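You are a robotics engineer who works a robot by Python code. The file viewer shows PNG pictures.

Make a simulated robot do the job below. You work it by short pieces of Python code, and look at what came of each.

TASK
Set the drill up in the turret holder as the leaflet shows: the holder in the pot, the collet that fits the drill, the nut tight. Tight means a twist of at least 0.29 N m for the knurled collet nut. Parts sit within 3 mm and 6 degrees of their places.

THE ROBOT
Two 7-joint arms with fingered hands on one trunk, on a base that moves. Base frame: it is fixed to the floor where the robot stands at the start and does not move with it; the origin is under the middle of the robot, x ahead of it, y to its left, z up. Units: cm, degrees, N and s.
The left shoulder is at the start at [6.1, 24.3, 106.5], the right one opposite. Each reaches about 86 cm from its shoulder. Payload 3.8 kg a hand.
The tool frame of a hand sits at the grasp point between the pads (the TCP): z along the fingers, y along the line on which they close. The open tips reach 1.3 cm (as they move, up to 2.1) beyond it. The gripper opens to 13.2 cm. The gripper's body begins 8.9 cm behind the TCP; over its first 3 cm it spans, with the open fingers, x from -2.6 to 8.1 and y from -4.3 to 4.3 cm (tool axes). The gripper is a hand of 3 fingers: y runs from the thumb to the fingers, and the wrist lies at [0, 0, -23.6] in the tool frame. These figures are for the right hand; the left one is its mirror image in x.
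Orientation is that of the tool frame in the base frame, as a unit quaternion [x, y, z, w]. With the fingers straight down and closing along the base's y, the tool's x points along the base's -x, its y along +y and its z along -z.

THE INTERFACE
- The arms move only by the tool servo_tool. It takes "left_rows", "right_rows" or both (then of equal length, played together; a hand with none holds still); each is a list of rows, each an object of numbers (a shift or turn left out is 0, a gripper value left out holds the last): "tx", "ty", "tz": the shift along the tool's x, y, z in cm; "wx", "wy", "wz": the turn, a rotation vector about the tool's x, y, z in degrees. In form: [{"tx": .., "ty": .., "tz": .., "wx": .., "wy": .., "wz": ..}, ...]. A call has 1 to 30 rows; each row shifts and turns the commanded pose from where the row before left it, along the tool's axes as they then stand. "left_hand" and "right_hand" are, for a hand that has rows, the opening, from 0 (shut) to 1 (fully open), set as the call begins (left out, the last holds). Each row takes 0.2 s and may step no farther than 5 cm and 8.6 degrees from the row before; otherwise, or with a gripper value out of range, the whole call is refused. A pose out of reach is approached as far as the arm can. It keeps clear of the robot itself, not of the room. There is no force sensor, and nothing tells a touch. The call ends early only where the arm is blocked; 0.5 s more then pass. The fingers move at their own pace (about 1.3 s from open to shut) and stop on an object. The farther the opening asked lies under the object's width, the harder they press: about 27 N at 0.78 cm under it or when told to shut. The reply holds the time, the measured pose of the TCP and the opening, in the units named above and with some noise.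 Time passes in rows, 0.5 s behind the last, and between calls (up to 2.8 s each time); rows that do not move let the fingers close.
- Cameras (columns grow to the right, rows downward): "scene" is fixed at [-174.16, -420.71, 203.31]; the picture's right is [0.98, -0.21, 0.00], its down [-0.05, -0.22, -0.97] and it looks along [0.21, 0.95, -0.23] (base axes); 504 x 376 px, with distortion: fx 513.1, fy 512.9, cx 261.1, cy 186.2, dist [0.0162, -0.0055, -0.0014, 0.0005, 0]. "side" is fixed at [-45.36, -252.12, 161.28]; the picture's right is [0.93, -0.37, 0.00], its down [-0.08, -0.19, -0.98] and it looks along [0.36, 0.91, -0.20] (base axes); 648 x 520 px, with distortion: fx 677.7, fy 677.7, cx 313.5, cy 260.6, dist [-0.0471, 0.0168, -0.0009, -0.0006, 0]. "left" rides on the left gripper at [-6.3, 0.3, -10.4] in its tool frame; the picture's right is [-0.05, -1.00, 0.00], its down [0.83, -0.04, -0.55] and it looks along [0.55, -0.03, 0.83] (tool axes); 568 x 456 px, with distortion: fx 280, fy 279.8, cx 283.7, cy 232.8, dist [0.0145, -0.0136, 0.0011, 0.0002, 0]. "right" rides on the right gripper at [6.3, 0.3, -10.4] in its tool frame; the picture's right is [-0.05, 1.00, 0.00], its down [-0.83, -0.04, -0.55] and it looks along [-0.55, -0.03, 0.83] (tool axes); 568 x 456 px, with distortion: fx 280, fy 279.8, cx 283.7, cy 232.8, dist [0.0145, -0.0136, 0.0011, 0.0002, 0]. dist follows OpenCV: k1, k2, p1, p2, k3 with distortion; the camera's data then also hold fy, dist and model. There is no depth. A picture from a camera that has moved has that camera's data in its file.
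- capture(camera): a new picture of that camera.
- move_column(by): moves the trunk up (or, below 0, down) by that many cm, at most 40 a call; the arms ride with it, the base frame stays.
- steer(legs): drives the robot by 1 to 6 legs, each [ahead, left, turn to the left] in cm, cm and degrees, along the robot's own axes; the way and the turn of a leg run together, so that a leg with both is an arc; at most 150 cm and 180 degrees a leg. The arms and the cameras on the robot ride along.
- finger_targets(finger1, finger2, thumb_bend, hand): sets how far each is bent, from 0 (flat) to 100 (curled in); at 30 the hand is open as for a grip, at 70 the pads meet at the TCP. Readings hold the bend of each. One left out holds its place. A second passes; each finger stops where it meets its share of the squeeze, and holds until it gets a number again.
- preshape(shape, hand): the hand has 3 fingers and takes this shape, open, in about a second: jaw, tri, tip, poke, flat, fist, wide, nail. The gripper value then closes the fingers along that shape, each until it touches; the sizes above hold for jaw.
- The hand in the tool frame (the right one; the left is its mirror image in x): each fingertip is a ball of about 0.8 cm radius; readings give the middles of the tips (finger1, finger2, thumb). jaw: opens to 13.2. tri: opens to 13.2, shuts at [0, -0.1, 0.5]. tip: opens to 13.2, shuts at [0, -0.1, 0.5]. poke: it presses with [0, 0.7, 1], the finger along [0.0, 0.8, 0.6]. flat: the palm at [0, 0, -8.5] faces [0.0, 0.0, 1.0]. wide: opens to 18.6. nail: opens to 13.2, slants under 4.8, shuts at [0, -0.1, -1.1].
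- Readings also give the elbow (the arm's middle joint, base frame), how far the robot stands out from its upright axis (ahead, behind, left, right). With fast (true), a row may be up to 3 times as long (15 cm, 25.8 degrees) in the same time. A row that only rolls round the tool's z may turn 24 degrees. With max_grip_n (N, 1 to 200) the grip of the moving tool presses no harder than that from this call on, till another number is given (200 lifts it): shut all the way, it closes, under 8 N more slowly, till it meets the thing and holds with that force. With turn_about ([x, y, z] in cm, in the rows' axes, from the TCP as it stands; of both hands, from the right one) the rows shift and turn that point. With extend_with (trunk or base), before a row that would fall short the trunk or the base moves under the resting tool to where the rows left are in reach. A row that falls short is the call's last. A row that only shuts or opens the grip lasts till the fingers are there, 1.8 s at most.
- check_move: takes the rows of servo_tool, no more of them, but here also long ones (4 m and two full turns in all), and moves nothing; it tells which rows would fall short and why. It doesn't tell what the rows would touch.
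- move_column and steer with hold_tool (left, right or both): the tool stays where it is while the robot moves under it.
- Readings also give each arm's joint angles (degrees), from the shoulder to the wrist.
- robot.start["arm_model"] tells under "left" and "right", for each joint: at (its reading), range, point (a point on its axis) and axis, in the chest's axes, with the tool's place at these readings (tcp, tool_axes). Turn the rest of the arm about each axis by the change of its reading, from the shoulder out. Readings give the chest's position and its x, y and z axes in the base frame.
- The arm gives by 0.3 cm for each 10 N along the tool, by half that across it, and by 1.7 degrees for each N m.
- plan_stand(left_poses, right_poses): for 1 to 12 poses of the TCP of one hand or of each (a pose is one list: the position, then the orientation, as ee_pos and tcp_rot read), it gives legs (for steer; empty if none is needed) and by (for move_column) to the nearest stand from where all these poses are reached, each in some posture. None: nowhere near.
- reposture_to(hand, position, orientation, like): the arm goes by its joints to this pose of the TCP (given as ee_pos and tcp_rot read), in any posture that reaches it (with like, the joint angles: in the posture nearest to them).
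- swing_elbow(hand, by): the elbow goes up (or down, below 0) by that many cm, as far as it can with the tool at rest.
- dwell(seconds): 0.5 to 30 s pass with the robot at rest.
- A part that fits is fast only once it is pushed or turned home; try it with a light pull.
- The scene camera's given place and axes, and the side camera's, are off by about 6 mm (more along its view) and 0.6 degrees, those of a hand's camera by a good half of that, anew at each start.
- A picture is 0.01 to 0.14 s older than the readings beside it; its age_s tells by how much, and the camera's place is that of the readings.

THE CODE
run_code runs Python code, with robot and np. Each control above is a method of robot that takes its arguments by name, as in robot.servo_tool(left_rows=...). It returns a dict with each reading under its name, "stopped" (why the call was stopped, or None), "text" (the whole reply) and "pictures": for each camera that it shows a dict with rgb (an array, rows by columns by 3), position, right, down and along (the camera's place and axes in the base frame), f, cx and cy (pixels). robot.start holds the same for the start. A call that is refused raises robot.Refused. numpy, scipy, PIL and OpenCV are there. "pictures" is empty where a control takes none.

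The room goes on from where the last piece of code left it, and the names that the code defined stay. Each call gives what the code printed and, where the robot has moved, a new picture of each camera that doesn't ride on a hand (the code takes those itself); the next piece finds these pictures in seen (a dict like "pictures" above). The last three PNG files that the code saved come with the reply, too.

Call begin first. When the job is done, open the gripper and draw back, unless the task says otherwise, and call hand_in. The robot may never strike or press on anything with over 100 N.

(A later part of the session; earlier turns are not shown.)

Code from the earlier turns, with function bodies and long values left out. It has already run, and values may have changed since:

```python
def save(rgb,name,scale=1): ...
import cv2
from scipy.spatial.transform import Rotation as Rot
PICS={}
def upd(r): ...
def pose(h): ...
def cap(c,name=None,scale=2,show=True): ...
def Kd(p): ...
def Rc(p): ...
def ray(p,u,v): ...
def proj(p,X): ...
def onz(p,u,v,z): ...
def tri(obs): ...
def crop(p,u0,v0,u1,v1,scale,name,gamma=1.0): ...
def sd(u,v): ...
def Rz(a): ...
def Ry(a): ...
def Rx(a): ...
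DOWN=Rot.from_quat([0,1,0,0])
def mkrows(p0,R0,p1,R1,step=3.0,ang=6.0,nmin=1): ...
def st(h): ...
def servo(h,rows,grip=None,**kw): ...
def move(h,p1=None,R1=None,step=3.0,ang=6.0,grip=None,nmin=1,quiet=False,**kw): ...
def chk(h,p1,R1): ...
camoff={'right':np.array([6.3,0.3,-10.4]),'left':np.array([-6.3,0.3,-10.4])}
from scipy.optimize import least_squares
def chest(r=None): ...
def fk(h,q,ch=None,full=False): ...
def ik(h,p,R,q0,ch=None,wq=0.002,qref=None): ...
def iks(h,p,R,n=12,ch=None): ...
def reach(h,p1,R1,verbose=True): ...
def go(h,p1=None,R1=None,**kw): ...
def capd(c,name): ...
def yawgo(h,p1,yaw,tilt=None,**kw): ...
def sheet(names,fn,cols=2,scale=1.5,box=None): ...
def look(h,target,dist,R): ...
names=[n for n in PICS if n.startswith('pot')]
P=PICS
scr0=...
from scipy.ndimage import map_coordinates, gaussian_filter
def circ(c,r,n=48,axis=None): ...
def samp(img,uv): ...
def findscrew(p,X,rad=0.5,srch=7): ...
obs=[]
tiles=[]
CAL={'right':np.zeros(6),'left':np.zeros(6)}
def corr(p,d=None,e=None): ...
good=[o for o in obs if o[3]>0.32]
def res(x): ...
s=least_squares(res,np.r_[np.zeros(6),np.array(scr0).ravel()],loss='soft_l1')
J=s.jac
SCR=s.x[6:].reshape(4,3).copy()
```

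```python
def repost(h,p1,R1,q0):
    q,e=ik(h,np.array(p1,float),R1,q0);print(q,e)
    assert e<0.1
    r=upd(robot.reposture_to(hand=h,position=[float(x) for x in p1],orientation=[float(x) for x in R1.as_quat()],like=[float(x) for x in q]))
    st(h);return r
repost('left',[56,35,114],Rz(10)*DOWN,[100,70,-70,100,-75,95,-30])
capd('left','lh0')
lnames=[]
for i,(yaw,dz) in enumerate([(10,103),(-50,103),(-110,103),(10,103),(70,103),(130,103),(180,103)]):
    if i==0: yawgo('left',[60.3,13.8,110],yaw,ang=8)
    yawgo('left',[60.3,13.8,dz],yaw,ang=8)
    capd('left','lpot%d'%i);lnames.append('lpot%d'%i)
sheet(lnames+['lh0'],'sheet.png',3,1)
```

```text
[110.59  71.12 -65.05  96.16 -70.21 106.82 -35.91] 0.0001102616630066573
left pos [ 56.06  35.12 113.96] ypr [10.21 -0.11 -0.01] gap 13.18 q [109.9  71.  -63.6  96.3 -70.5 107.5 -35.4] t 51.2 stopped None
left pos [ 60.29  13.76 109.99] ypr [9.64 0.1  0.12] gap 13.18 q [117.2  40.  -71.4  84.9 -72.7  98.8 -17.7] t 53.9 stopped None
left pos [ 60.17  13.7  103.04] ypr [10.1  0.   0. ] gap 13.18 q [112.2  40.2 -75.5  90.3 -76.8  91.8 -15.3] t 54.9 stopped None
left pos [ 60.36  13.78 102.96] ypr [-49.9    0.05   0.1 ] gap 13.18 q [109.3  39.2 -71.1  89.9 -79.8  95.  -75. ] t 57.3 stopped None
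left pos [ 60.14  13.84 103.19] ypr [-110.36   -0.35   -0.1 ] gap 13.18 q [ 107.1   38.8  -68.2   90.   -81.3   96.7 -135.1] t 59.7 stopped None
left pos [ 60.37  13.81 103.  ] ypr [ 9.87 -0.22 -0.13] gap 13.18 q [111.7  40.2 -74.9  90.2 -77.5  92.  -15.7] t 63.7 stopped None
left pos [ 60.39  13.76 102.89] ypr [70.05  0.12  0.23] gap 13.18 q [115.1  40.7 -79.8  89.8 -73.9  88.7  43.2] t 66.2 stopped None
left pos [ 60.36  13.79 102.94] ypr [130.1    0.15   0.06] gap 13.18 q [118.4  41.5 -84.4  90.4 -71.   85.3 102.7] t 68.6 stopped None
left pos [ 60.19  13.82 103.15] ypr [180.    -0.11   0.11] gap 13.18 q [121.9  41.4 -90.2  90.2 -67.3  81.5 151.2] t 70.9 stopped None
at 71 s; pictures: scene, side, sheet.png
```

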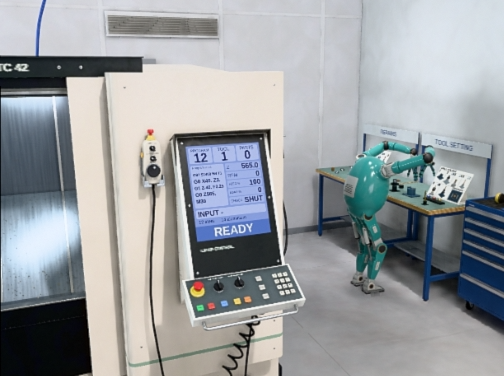

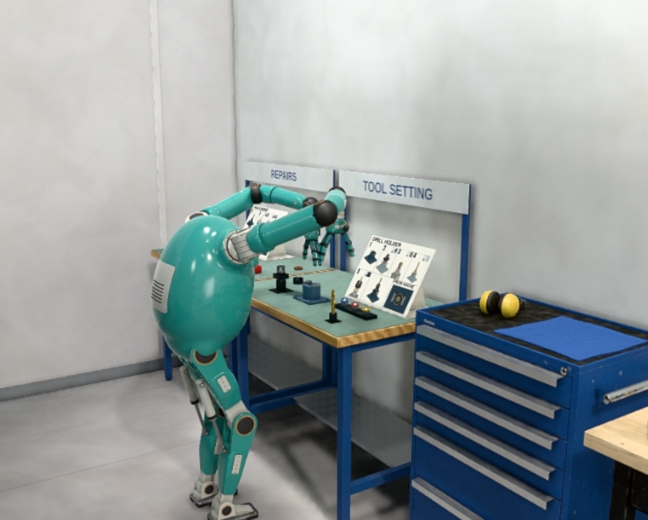

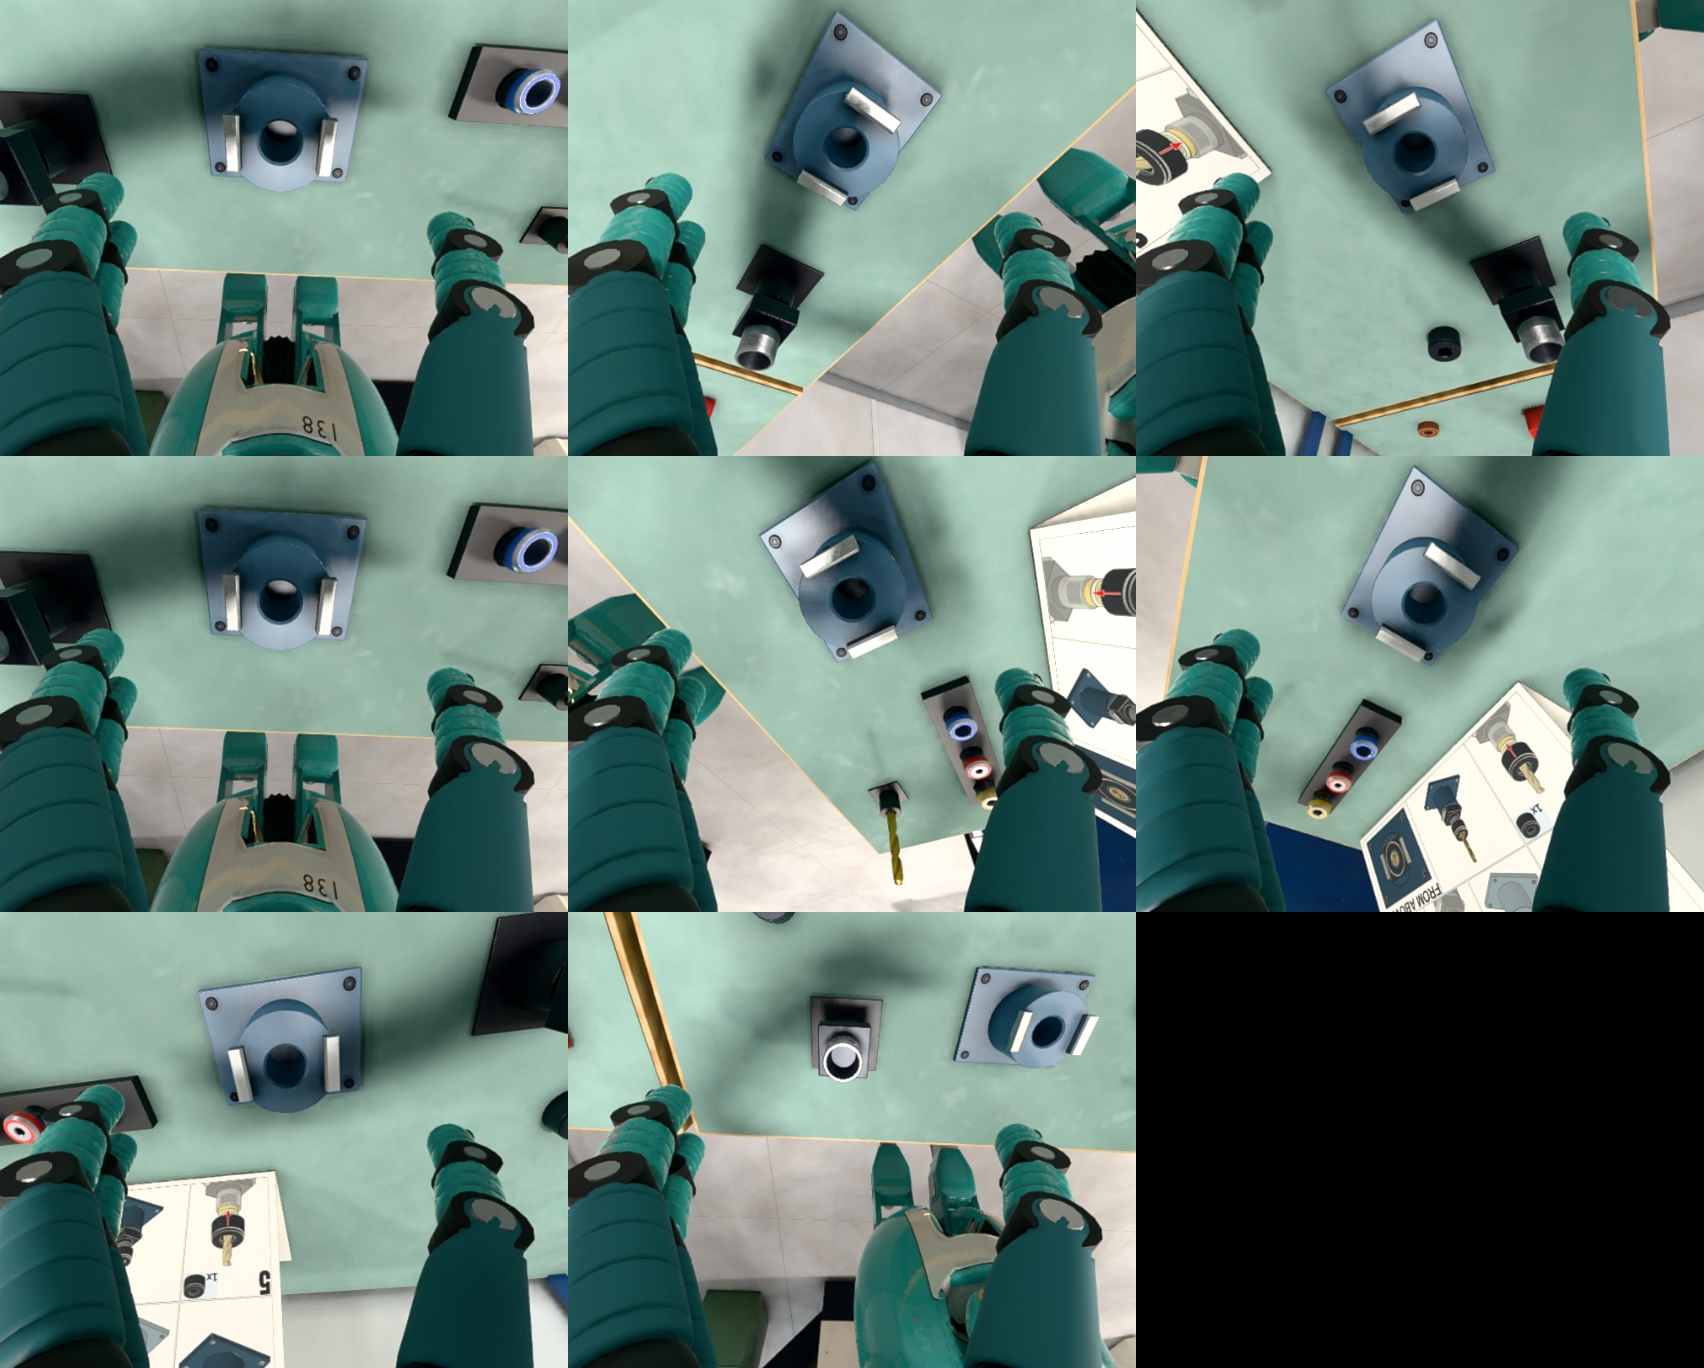

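```python
print(tri([(P['lpot2'],308,345),(P['pot9'],803-568,770-456)]))
yawgo('left',[58,22,106],170,ang=8)
hn=[]
for i,(yaw,pp) in enumerate([(170,[53.7,35.4,104]),(100,[53.7,35.4,104]),(10,[53.7,35.4,103]),(-60,[53.7,35.4,104])]):
    yawgo('left',pp,yaw,ang=8)
    capd('left','hold%d'%i);hn.append('hold%d'%i)
sheet(hn,'sheet.png',2,1.5)
```

```text
(array([65.38, 43.44, 88.58]), [0.14, 0.14])
left pos [ 58.1   21.98 105.9 ] ypr [169.9   -0.13  -0.22] gap 13.18 q [121.4  55.6 -88.   99.2 -67.1  85.6 136.9] t 72.5 stopped None
left pos [ 53.49  35.56 104.05] ypr [169.9   -0.09   0.24] gap 13.18 q [116.7  78.5 -90.2 110.6 -69.9  84.9 124.4] t 74.0 stopped None
left pos [ 53.86  35.33 103.89] ypr [99.73 -0.15 -0.18] gap 13.18 q [110.8  77.3 -83.4 110.2 -72.3  87.4  55.5] t 76.6 stopped None
left pos [ 53.69  35.38 102.96] ypr [10.1  0.   0. ] gap 13.18 q [107.   77.7 -78.4 111.1 -73.7  89.1 -33.2] t 79.8 stopped None
left pos [ 53.71  35.34 104.24] ypr [-60.1   -0.06  -0.1 ] gap 13.18 q [ 104.9   77.3  -73.9  110.4  -73.6   92.  -103.1] t 82.5 stopped None
at 83 s; pictures: scene, side, sheet.png
```

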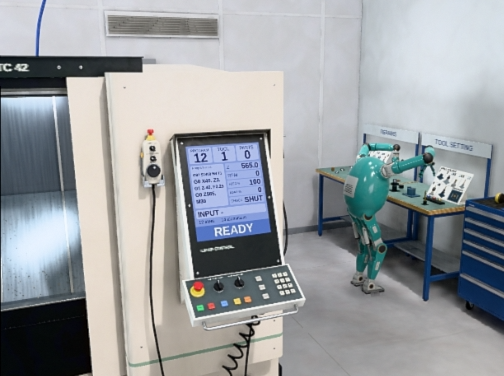

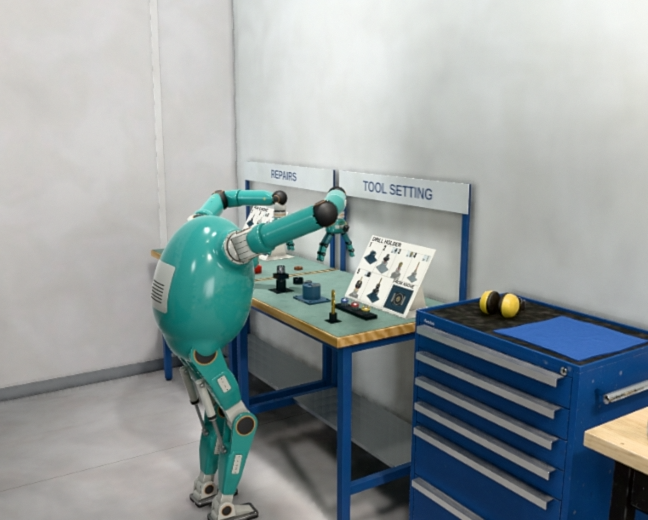

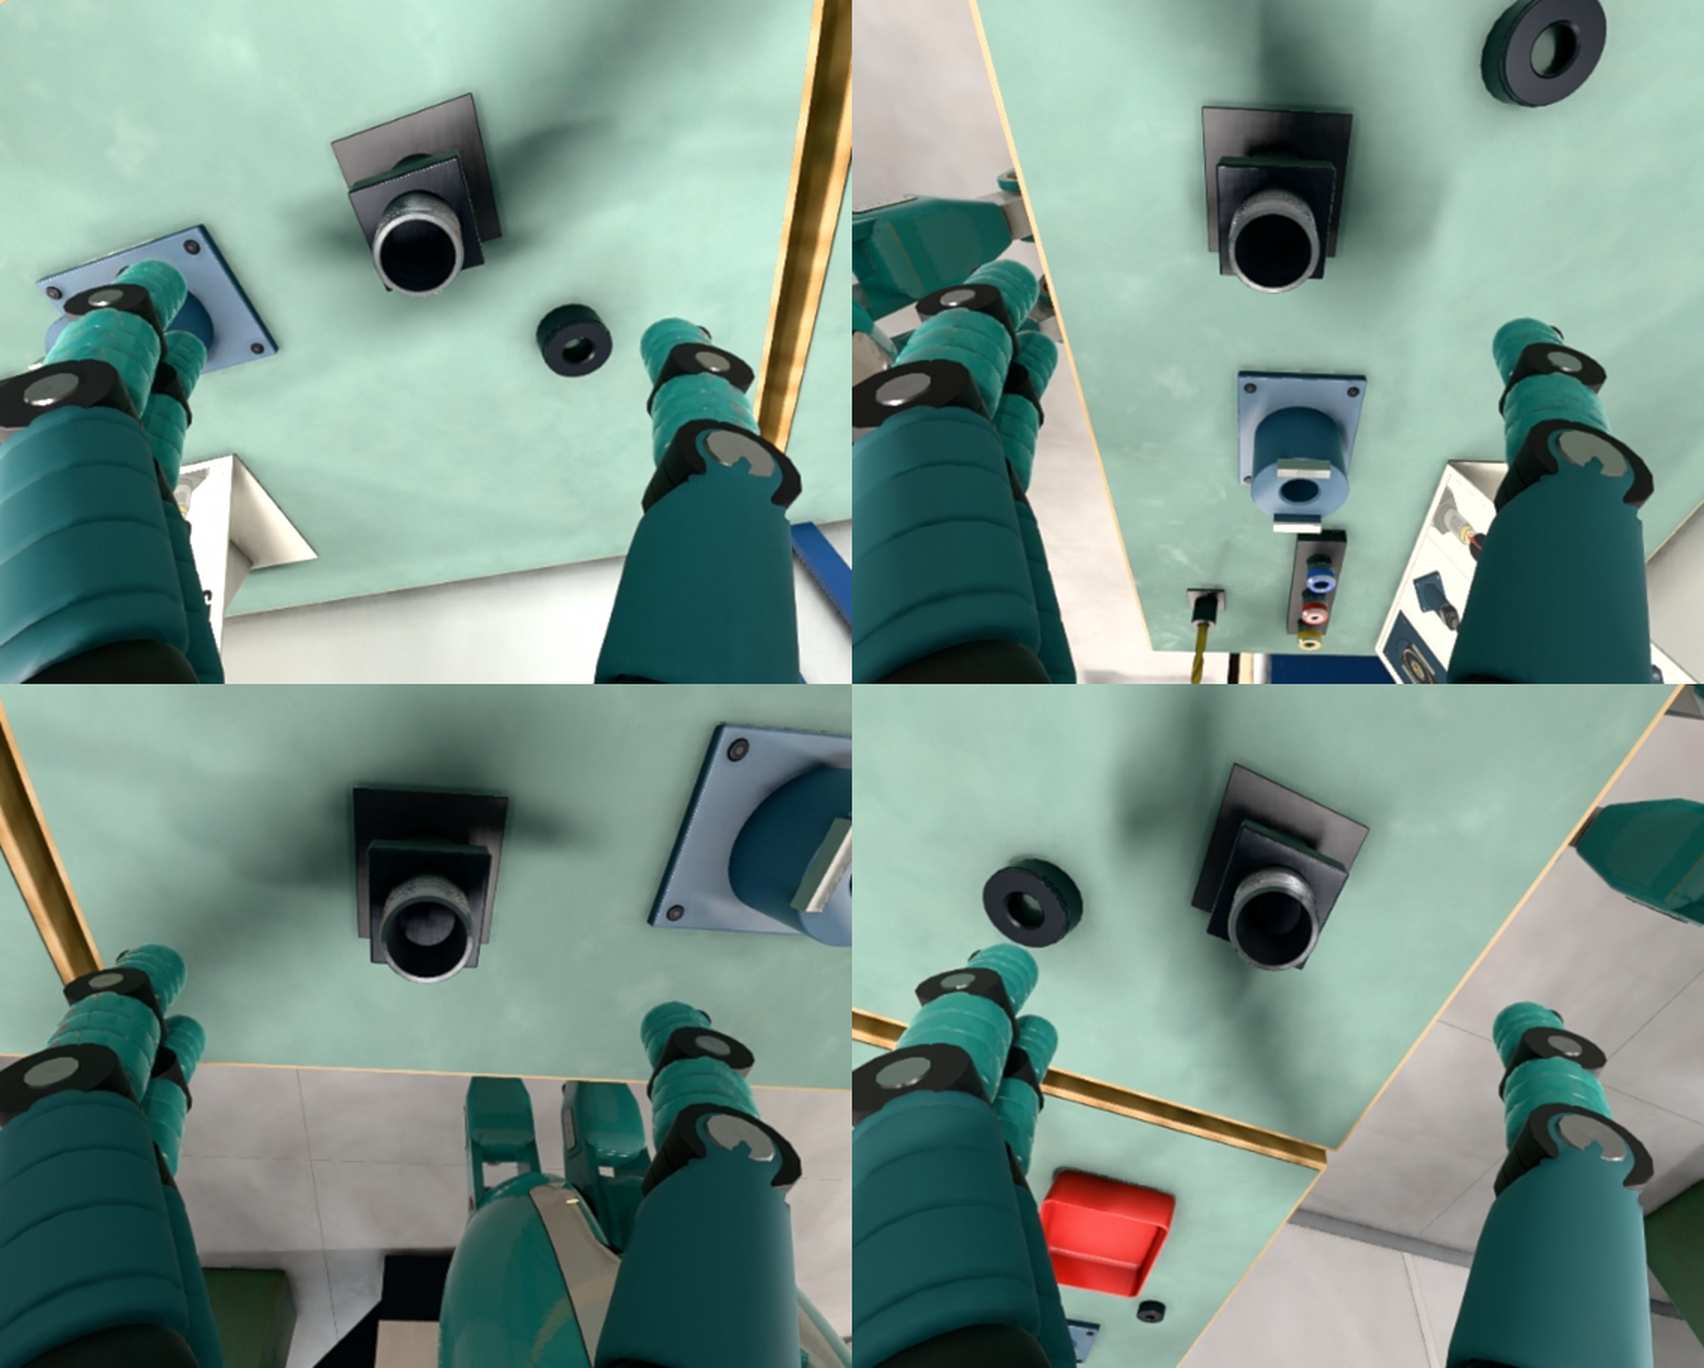

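```python
for n in P:
    if 'cam' not in P[n]: P[n]['cam']='left' if n.startswith('l') else 'right'
def detect(allnames,srch=7):
    obs=[];tiles=[]
    for n in allnames:
        row=[];pc=corr(P[n])
        for k,X in enumerate(SCR):
            c=proj(pc,X)[0]
            t=np.zeros((100,100,3),np.uint8)
            if 8<c[0]<560 and 8<c[1]<448 and (X-pc['position'])@pc['along']>5:
                uv,s=findscrew(pc,X,rad=0.52,srch=srch)
                obs.append((n,k,uv,s))
                u,v=int(round(uv[0])),int(round(uv[1]))
                t=cv2.resize(np.pad(P[n]['rgb'],((20,20),(20,20),(0,0)))[v+8:v+33,u+8:u+33],None,fx=4,fy=4,interpolation=cv2.INTER_CUBIC).copy()
                cv2.circle(t,(int((uv[0]-u+12.5)*4),int((uv[1]-v+12.5)*4)),2,(255,0,0),-1)
                cv2.putText(t,'%s %.2f'%(n,s),(2,12),0,0.4,(255,255,0),1)
            row.append(t)
        tiles.append(np.vstack(row))
    save(np.hstack(tiles),'t.png');return obs
obs2=detect(lnames+['lh0','l0','l5','hold0','hold1','hold2','r0','r1','r4','r5'])
```

```text
at 83 s; pictures: t.png
```

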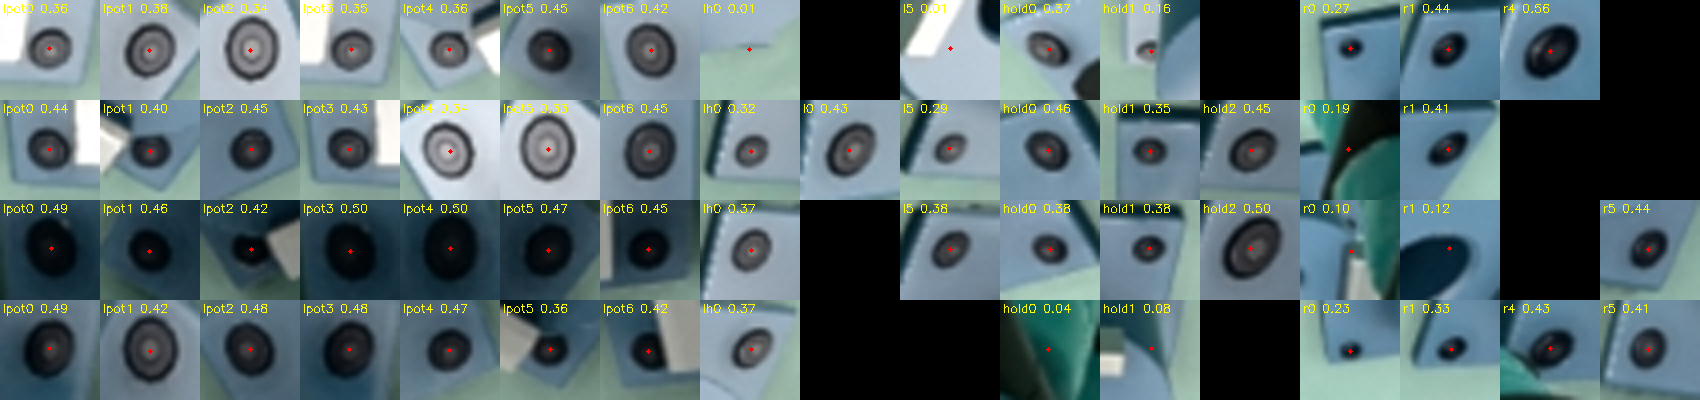

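```python
allobs=good+[o for o in obs2 if o[3]>0.22]
pn=sorted(set(o[0] for o in allobs))
def pert(p,e):
    # pose noise about the TCP, in base axes
    q=dict(p); Rm=cv2.Rodrigues(np.radians(e[3:]))[0]
    c=np.array(p['position'])+12*np.array(p['along'])
    q['position']=c+Rm@(np.array(p['position'])-c)+e[:3]
    q['right'],q['down'],q['along']=(Rm@Rc(p)).T
    return q
SP,SR=0.04,0.1
def res(x):
    cal={'right':x[:6],'left':x[6:12]};X=x[12:24].reshape(4,3);E=x[24:].reshape(-1,6);out=[]
    pc={n:pert(corr(P[n],cal[P[n]['cam']]),E[i]) for i,n in enumerate(pn)}
    for n,k,uv,s in allobs: out+=list((proj(pc[n],X[k])[0]-uv)/0.2)
    return np.r_[out,x[:12]/0.35,(E[:,:3]/SP).ravel(),(E[:,3:]/SR).ravel()]
s=least_squares(res,np.r_[CAL['right'],CAL['left'],SCR.ravel(),np.zeros(6*len(pn))],loss='soft_l1',f_scale=2)
print(s.x[:6],s.x[6:12]);print(s.x[12:24].reshape(4,3));m=2*len(allobs);print(np.sqrt(np.mean(s.fun[:m]**2)))
J=s.jac;print(np.sqrt(np.diag(np.linalg.inv(J.T@J)))[:24])
E=s.x[24:].reshape(-1,6);print(E.std(0))
X=s.x[12:24].reshape(4,3);print([np.linalg.norm(X[i]-X[(i+1)%4]) for i in range(4)],X.mean(0))
d=X[1]-X[0]+X[2]-X[3];print(np.degrees(np.arctan2(d[1],d[0]))-90)
```

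```text
[-0.15 -0.32 -0.2   0.02  0.3   0.04] [ 0.21 -0.35  0.12 -0.24 -0.27  0.05]
[[57.26  7.67 86.14]
 [55.21 19.26 86.13]
 [63.86 20.79 86.13]
 [65.91  9.19 86.14]]
0.5357737533747137
[0.05 0.06 0.06 0.09 0.08 0.07 0.05 0.07 0.06 0.11 0.08 0.06 0.02 0.02 0.07 0.01 0.01 0.07 0.02 0.02 0.07 0.02 0.02 0.07]
[0.03 0.04 0.02 0.07 0.06 0.04]
[np.float64(11.769343220534745), np.float64(8.787033094527827), np.float64(11.780138200921865), np.float64(8.784956260269148)] [60.56 14.23 86.14]
10.06057923826451
at 83 s; pictures: none, as the robot has not moved
```

```python
CAL['right']=s.x[:6].copy();CAL['left']=s.x[6:12].copy();SCR=X.copy()
PE={n:E[i] for i,n in enumerate(pn)}
def cam(n):
    p=corr(P[n])
    return pert(p,PE[n]) if n in PE else p
POT=np.array([60.56,14.23]);YAW=10.06
def overlay(n,curves,center=None,half=70,scale=5,gamma=0.7,fn=None,pts=None):
    p=cam(n) if isinstance(n,str) else n
    if center is None: center=proj(p,np.vstack(curves)).mean(0)
    elif len(center)==3: center=proj(p,center)[0]
    u0=int(center[0]-half);v0=int(center[1]-half)
    img=np.pad(p['rgb'],((400,400),(400,400),(0,0)))[v0+400:v0+400+2*half,u0+400:u0+400+2*half]
    img=(255*(img/255.)**gamma).astype(np.uint8)
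    img=cv2.resize(img,None,fx=scale,fy=scale,interpolation=cv2.INTER_CUBIC).copy()
    cols=[(255,0,0),(255,255,0),(255,0,255),(0,255,255),(255,128,0),(0,255,0)]
    for i,c in enumerate(curves):
        uv=(proj(p,c)-[u0,v0]+0.5)*scale-0.5
        for q in uv: cv2.circle(img,(int(round(q[0])),int(round(q[1]))),1,cols[i%6],-1)
    cv2.putText(img,'%s u0=%d v0=%d s=%g'%(n if isinstance(n,str) else '',u0,v0,scale),(3,14),0,0.5,(255,255,255),1)
    if fn: save(img,fn)
    return img
def multi(ns,curves,fn='o.png',cols=3,**kw):
    ims=[overlay(n,curves,**kw) for n in ns]
    cols=min(cols,len(ims))
    while len(ims)%cols: ims.append(np.zeros_like(ims[0]))
    save(np.vstack([np.hstack(ims[i:i+cols]) for i in range(0,len(ims),cols)]),fn)
def seg(a,b,n=12): return np.linspace(a,b,n)
def rect(c,hx,hy,yaw,n=10):
    cs=[np.array(c)+Rz(yaw).apply([sx*hx,sy*hy,0]) for sx,sy in [(1,1),(-1,1),(-1,-1),(1,-1)]]
    return [seg(cs[i],cs[(i+1)%4],n) for i in range(4)]
def edgefit(ns,model,x0,iters=(4,2.5,1.5),thr=6,gamma=0.6,free=None,verbose=True):
    # model(x,name)-> list of (points Nx3) open polylines
    x=np.array(x0,float);free=list(range(len(x))) if free is None else list(free)
    cams={n:cam(n) for n in ns}
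    imgs={n:gaussian_filter(255*(P[n]['rgb']/255.)**gamma,(0.5,0.5,0)) for n in ns}
    for w in iters:
        data=[]
        for n in ns:
            for ci,c in enumerate(model(x,n)):
                uv=proj(cams[n],c);t=np.gradient(uv,axis=0);t/=np.linalg.norm(t,axis=1)[:,None]+1e-9
                nr=np.c_[-t[:,1],t[:,0]];ss=np.arange(-w-0.5,w+0.51,0.125)
                g=uv[:,None,:]+ss[None,:,None]*nr[:,None,:]
                v=np.stack([samp(imgs[n][:,:,ch],g.reshape(-1,2)).reshape(len(uv),-1) for ch in range(3)],-1)
                d=np.linalg.norm(v[:,8:]-v[:,:-8],axis=2)/np.sqrt(3);sm=ss[4:-4]
                k=d.argmax(1);ok=(d.max(1)>thr)&(k>0)&(k<len(sm)-1)&(uv[:,0]>2)&(uv[:,0]<565)&(uv[:,1]>2)&(uv[:,1]<453)
                data.append((n,ci,ok,uv+sm[k][:,None]*nr,nr))
        def f(y):
            xx=x.copy();xx[free]=y;M={n:model(xx,n) for n in ns};out=[]
            for n,ci,ok,tg,nr in data: out.append((((proj(cams[n],M[n][ci])-tg)*nr).sum(1))[ok])
            return np.concatenate(out)
        so=least_squares(f,x[free],loss='cauchy',f_scale=0.5);x[free]=so.x
    if verbose: print('fit',x,'n',len(so.fun),'med',np.median(np.abs(so.fun)).round(2))
    return x
pv=['pot0','pot2','pot3','pot5','pot6','pot7','pot8','pot9','pot10','lpot0','lpot2','lpot4','lpot5','hold1','lh0']
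xb=edgefit(pv,lambda x,n:[circ(x[:3],x[3])],[60.56,14.23,92,1.65])
xo=edgefit(pv,lambda x,n:[circ(x[:3],x[3])],[60.56,14.23,xb[2],4.1])
multi(['pot5','pot6','pot8','pot10','hold1','lh0'],[circ(xb[:3],xb[3]),circ(xo[:3],xo[3])],half=70,scale=4)
```

```text
fit [60.57 14.22 91.78  1.52] n 686 med 0.24
fit [60.56 14.23 91.95  3.97] n 491 med 0.44
at 83 s; pictures: o.png
```

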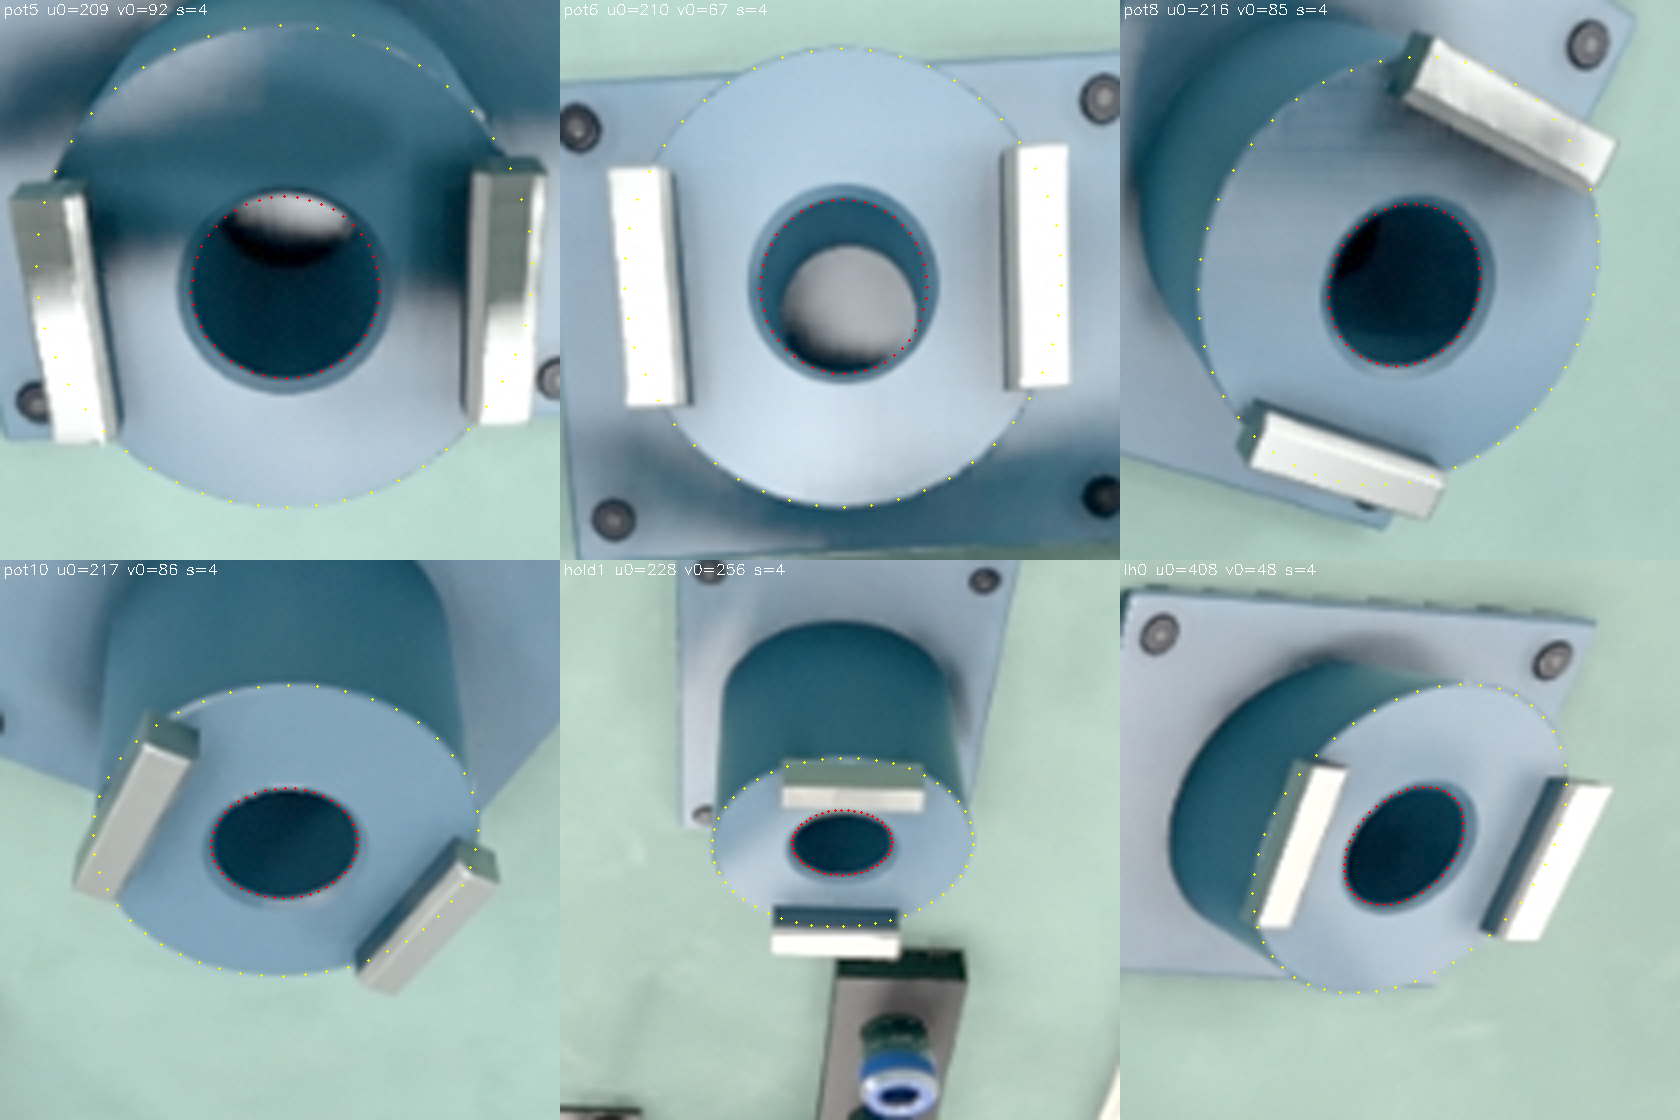

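```python
hv=['hold0','hold1','hold2','hold3','lh0','l5','l0']
h0,_=tri([(cam('hold0'),417/1.5,249/1.5),(cam('hold2'),427/1.5,(937-684)/1.5),(cam('hold1'),(1273-852)/1.5,249/1.5),(cam('hold3'),(1272-852)/1.5,(928-684)/1.5)]);print(h0,_)
hi=edgefit(hv,lambda x,n:[circ(x[:3],x[3])],[*h0,1.6],iters=(2,1.5,1))
f0,_=tri([(cam('hold0'),456/1.5,156/1.5),(cam('hold1'),(1219-852)/1.5,167/1.5),(cam('hold2'),371/1.5,(962-684)/1.5)]);print(f0,_)
fl=edgefit(hv,lambda x,n:rect(x[:3],x[3],x[4],x[5]),[hi[0],hi[1],f0[2],2.75,2.75,10],iters=(3,2,1.5))
multi(['hold0','hold1','hold2','hold3','pot9','pot8'],[circ(hi[:3],hi[3]),circ(hi[:3],2.0)]+rect(fl[:3],*fl[3:]),half=70,scale=4,gamma=0.5)
```

```text
[53.77 35.34 96.18] [0.13, 0.08, 0.07, 0.13]
fit [53.78 35.32 96.73  1.62] n 281 med 0.29
[50.66 37.51 93.17] [0.09, 0.11, 0.02]
fit [53.8  35.35 93.13  2.74  2.72 10.04] n 215 med 0.6
at 83 s; pictures: o.png
```

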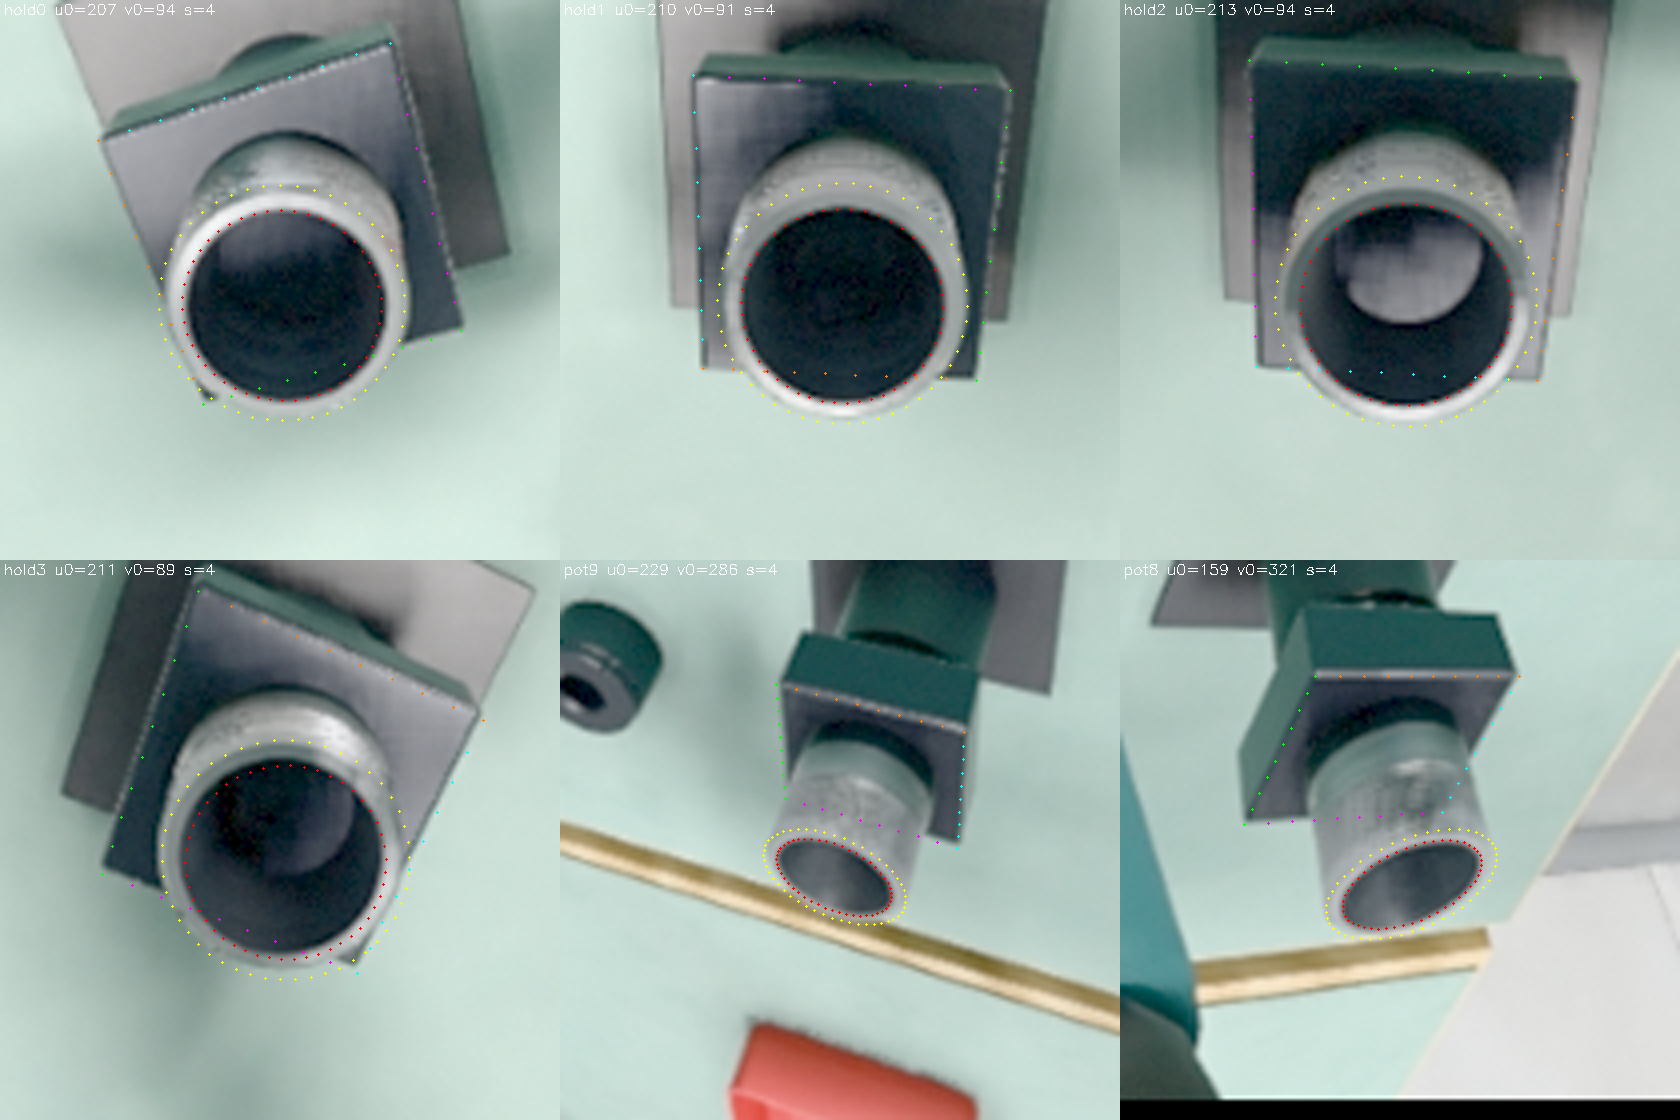

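```python
HOLD=np.array([53.79,35.33])
yawgo('left',[*HOLD,102],100.05,ang=8)
def gap2open(g): return float(np.clip(g/13.18,0,1))
r=servo('left',[{}]*5,grip=gap2open(8.0));st('left');print(r['left_fingertips'],r['left_bend'])
for i in range(5):
    servo('left',[{'tz':0.2 if i%2==0 else -0.2}]);st('left')
for i in range(3):
    upd(robot.dwell(seconds=0.5));st('left')
p=capd('left','hold4');save(p['rgb'],'a.png',2)
```

```text
left pos [ 53.62  35.32 102.01] ypr [100.07   0.09  -0.07] gap 13.18 q [111.4  78.2 -85.4 112.  -73.   85.   56.4] t 87.3 stopped None
left pos [ 53.62  35.31 101.99] ypr [99.82  0.09 -0.07] gap 7.86 q [111.3  78.2 -85.4 112.  -73.   85.   56.1] t 89.7 stopped None
[[-1.21, 4.82, 0.54], [1.25, 4.78, 0.48], [0.08, -4.89, 0.41]] [46.0, 46.0, 46.0]
left pos [ 53.68  35.37 101.63] ypr [99.82  0.09 -0.07] gap 7.86 q [111.1  78.3 -85.5 112.  -73.2  84.8  56. ] t 90.2 stopped None
left pos [ 53.64  35.38 101.98] ypr [99.82  0.09 -0.07] gap 7.86 q [111.3  78.2 -85.3 112.  -73.   85.1  56.2] t 90.7 stopped None
left pos [ 53.61  35.44 101.73] ypr [99.82  0.09 -0.07] gap 7.86 q [111.1  78.2 -85.4 112.  -73.3  84.8  56.2] t 91.2 stopped None
left pos [ 53.67  35.4  102.01] ypr [99.82  0.09 -0.07] gap 7.86 q [111.1  78.2 -85.3 112.  -73.1  85.   56.2] t 91.7 stopped None
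left pos [ 53.66  35.26 101.72] ypr [99.82  0.09 -0.07] gap 7.86 q [111.   78.2 -85.4 112.1 -73.3  84.8  56.3] t 92.3 stopped None
left pos [ 53.65  35.25 101.72] ypr [99.82  0.09 -0.07] gap 7.86 q [110.9  78.2 -85.4 112.1 -73.3  84.8  56.3] t 92.8 stopped None
left pos [ 53.65  35.25 101.72] ypr [99.82  0.09 -0.07] gap 7.86 q [110.9  78.2 -85.4 112.1 -73.3  84.8  56.2] t 93.3 stopped None
left pos [ 53.65  35.25 101.72] ypr [99.82  0.09 -0.07] gap 7.86 q [110.9  78.2 -85.4 112.1 -73.3  84.8  56.2] t 93.8 stopped None
at 94 s; pictures: scene, side, a.png
```

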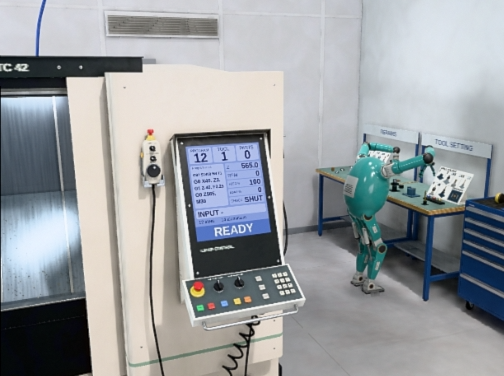

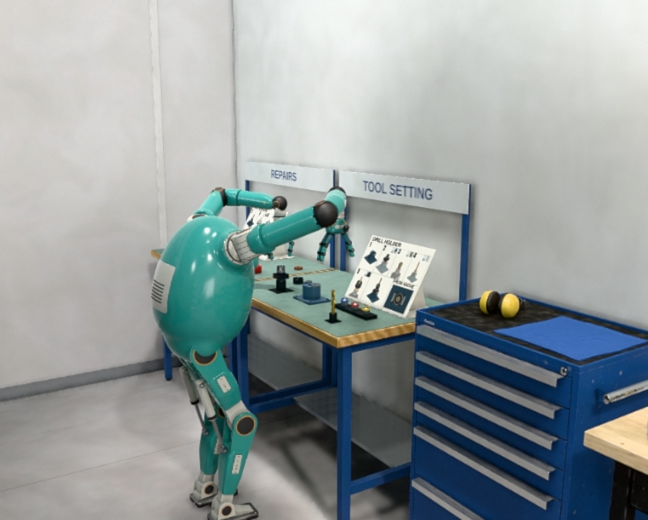

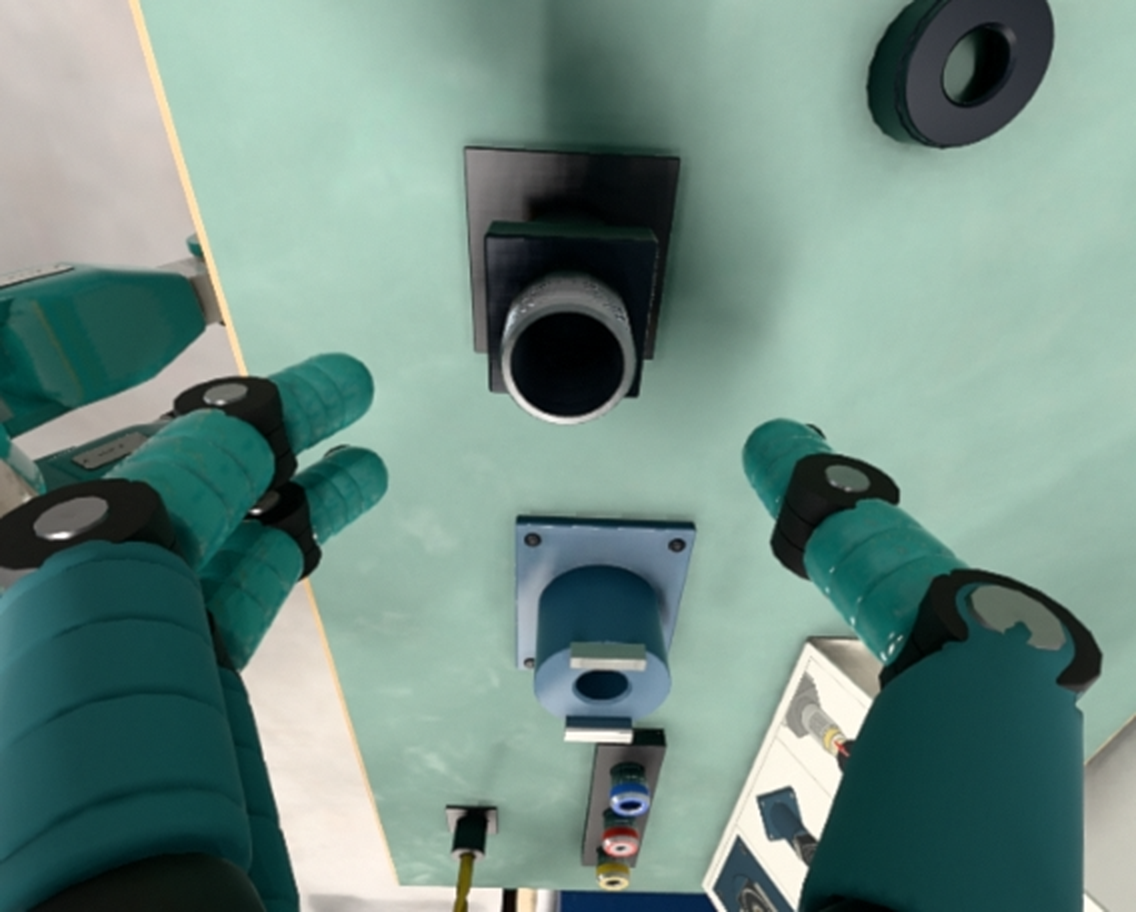

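```python
EST={}
def reset(h):
    p,R=pose(h);EST[h]=dict(p=p,R=R,vp=0.05**2,vr=0.15**2)
reset('left');reset('right')
def integ(h,rows):
    e=EST[h];d=0;a=0
    for r_ in rows:
        t=np.array([r_.get(k,0) for k in ('tx','ty','tz')],float);w=np.array([r_.get(k,0) for k in ('wx','wy','wz')],float)
        e['p']=e['p']+e['R'].apply(t);e['R']=e['R']*Rot.from_rotvec(np.radians(w));d+=np.linalg.norm(t);a+=np.linalg.norm(w)
    e['vp']+=(0.005*d)**2+(0.001*a)**2+0.005**2;e['vr']+=(0.006*d)**2+(0.003*a)**2+0.01**2
def dev(h):
    p,R=pose(h);e=EST[h];return p-e['p'],np.degrees((R*e['R'].inv()).as_rotvec())
def blend(h):
    e=EST[h];dp,dr=dev(h)
    K=e['vp']/(e['vp']+0.05**2);e['p']=e['p']+K*dp;e['vp']*=1-K
    K=e['vr']/(e['vr']+0.15**2);e['R']=Rot.from_rotvec(np.radians(K*dr))*e['R'];e['vr']*=1-K
def mv(h,p1=None,R1=None,step=3.0,ang=7.0,grip=None,nmin=1,free=True,check=True,hold=1,quiet=False,**kw):
    e=EST[h]
    p1=e['p'] if p1 is None else np.array(p1,float);R1=e['R'] if R1 is None else R1
    if check and not reach(h,p1,R1): raise RuntimeError('out of reach')
    rows=mkrows(e['p'],e['R'],p1,R1,step,ang,nmin)+[{}]*hold
    r=servo(h,rows,grip,**kw)
    integ(h,rows);dp,dr=dev(h)
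    if not quiet:
        p,R=pose(h);print(h,'pos',p,'ypr',(R*DOWN.inv()).as_euler('ZYX',degrees=True),'dev',dp,dr,'gap',r[h+'_finger_gap'],'j7',r[h+'_joint angles'][6],r['stopped'] or '')
    if r['stopped']: reset(h); raise RuntimeError('stopped '+str(r['stopped']))
    if free: blend(h)
    return r
def Y(yaw,pitch=0,roll=0): return Rz(yaw)*Ry(pitch)*Rx(roll)*DOWN
Robs=Y(100,-40)
pobs=np.array([64.5,-9,101])-Robs.apply(camoff['right']);print(pobs)
mv('right',pobs+[0,-3,8],Robs)
mv('right',pobs,Robs)
mv('left',[*HOLD,98],Y(100.05))
mv('left',[*HOLD,95],Y(100.05))
mv('left',[*HOLD,92.75],Y(100.05),step=1)
p=capd('left','g0');save(p['rgb'],'a.png',2)
p=capd('right','o0');save(p['rgb'][::-1,::-1].copy(),'b.png',2)
```

```text
[62.8   2.39 97.08]
right pos [ 62.74  -0.79 105.04] ypr [100.35 -40.01   0.03] dev [-0.06 -0.18 -0.04] [0.01 0.03 0.37] gap 13.18 j7 37.6 
right pos [62.76  2.44 97.17] ypr [ 99.66 -39.93   0.03] dev [-0.04  0.05  0.09] [-0.07  0.01 -0.32] gap 13.18 j7 38.0 
left pos [53.73 35.5  97.97] ypr [99.82  0.18 -0.15] dev [-0.06  0.17 -0.03] [-0.15 -0.18 -0.23] gap 7.86 j7 56.9 
left pos [53.8  35.41 94.99] ypr [99.82  0.16  0.01] dev [ 0.01  0.08 -0.01] [-0.16 -0.01 -0.23] gap 7.86 j7 57.7 
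left pos [53.76 35.49 92.66] ypr [100.14  -0.1    0.23] dev [-0.03  0.16 -0.09] [0.06 0.25 0.09] gap 7.86 j7 58.6
at 101 s; pictures: scene, side, a.png, b.png
```

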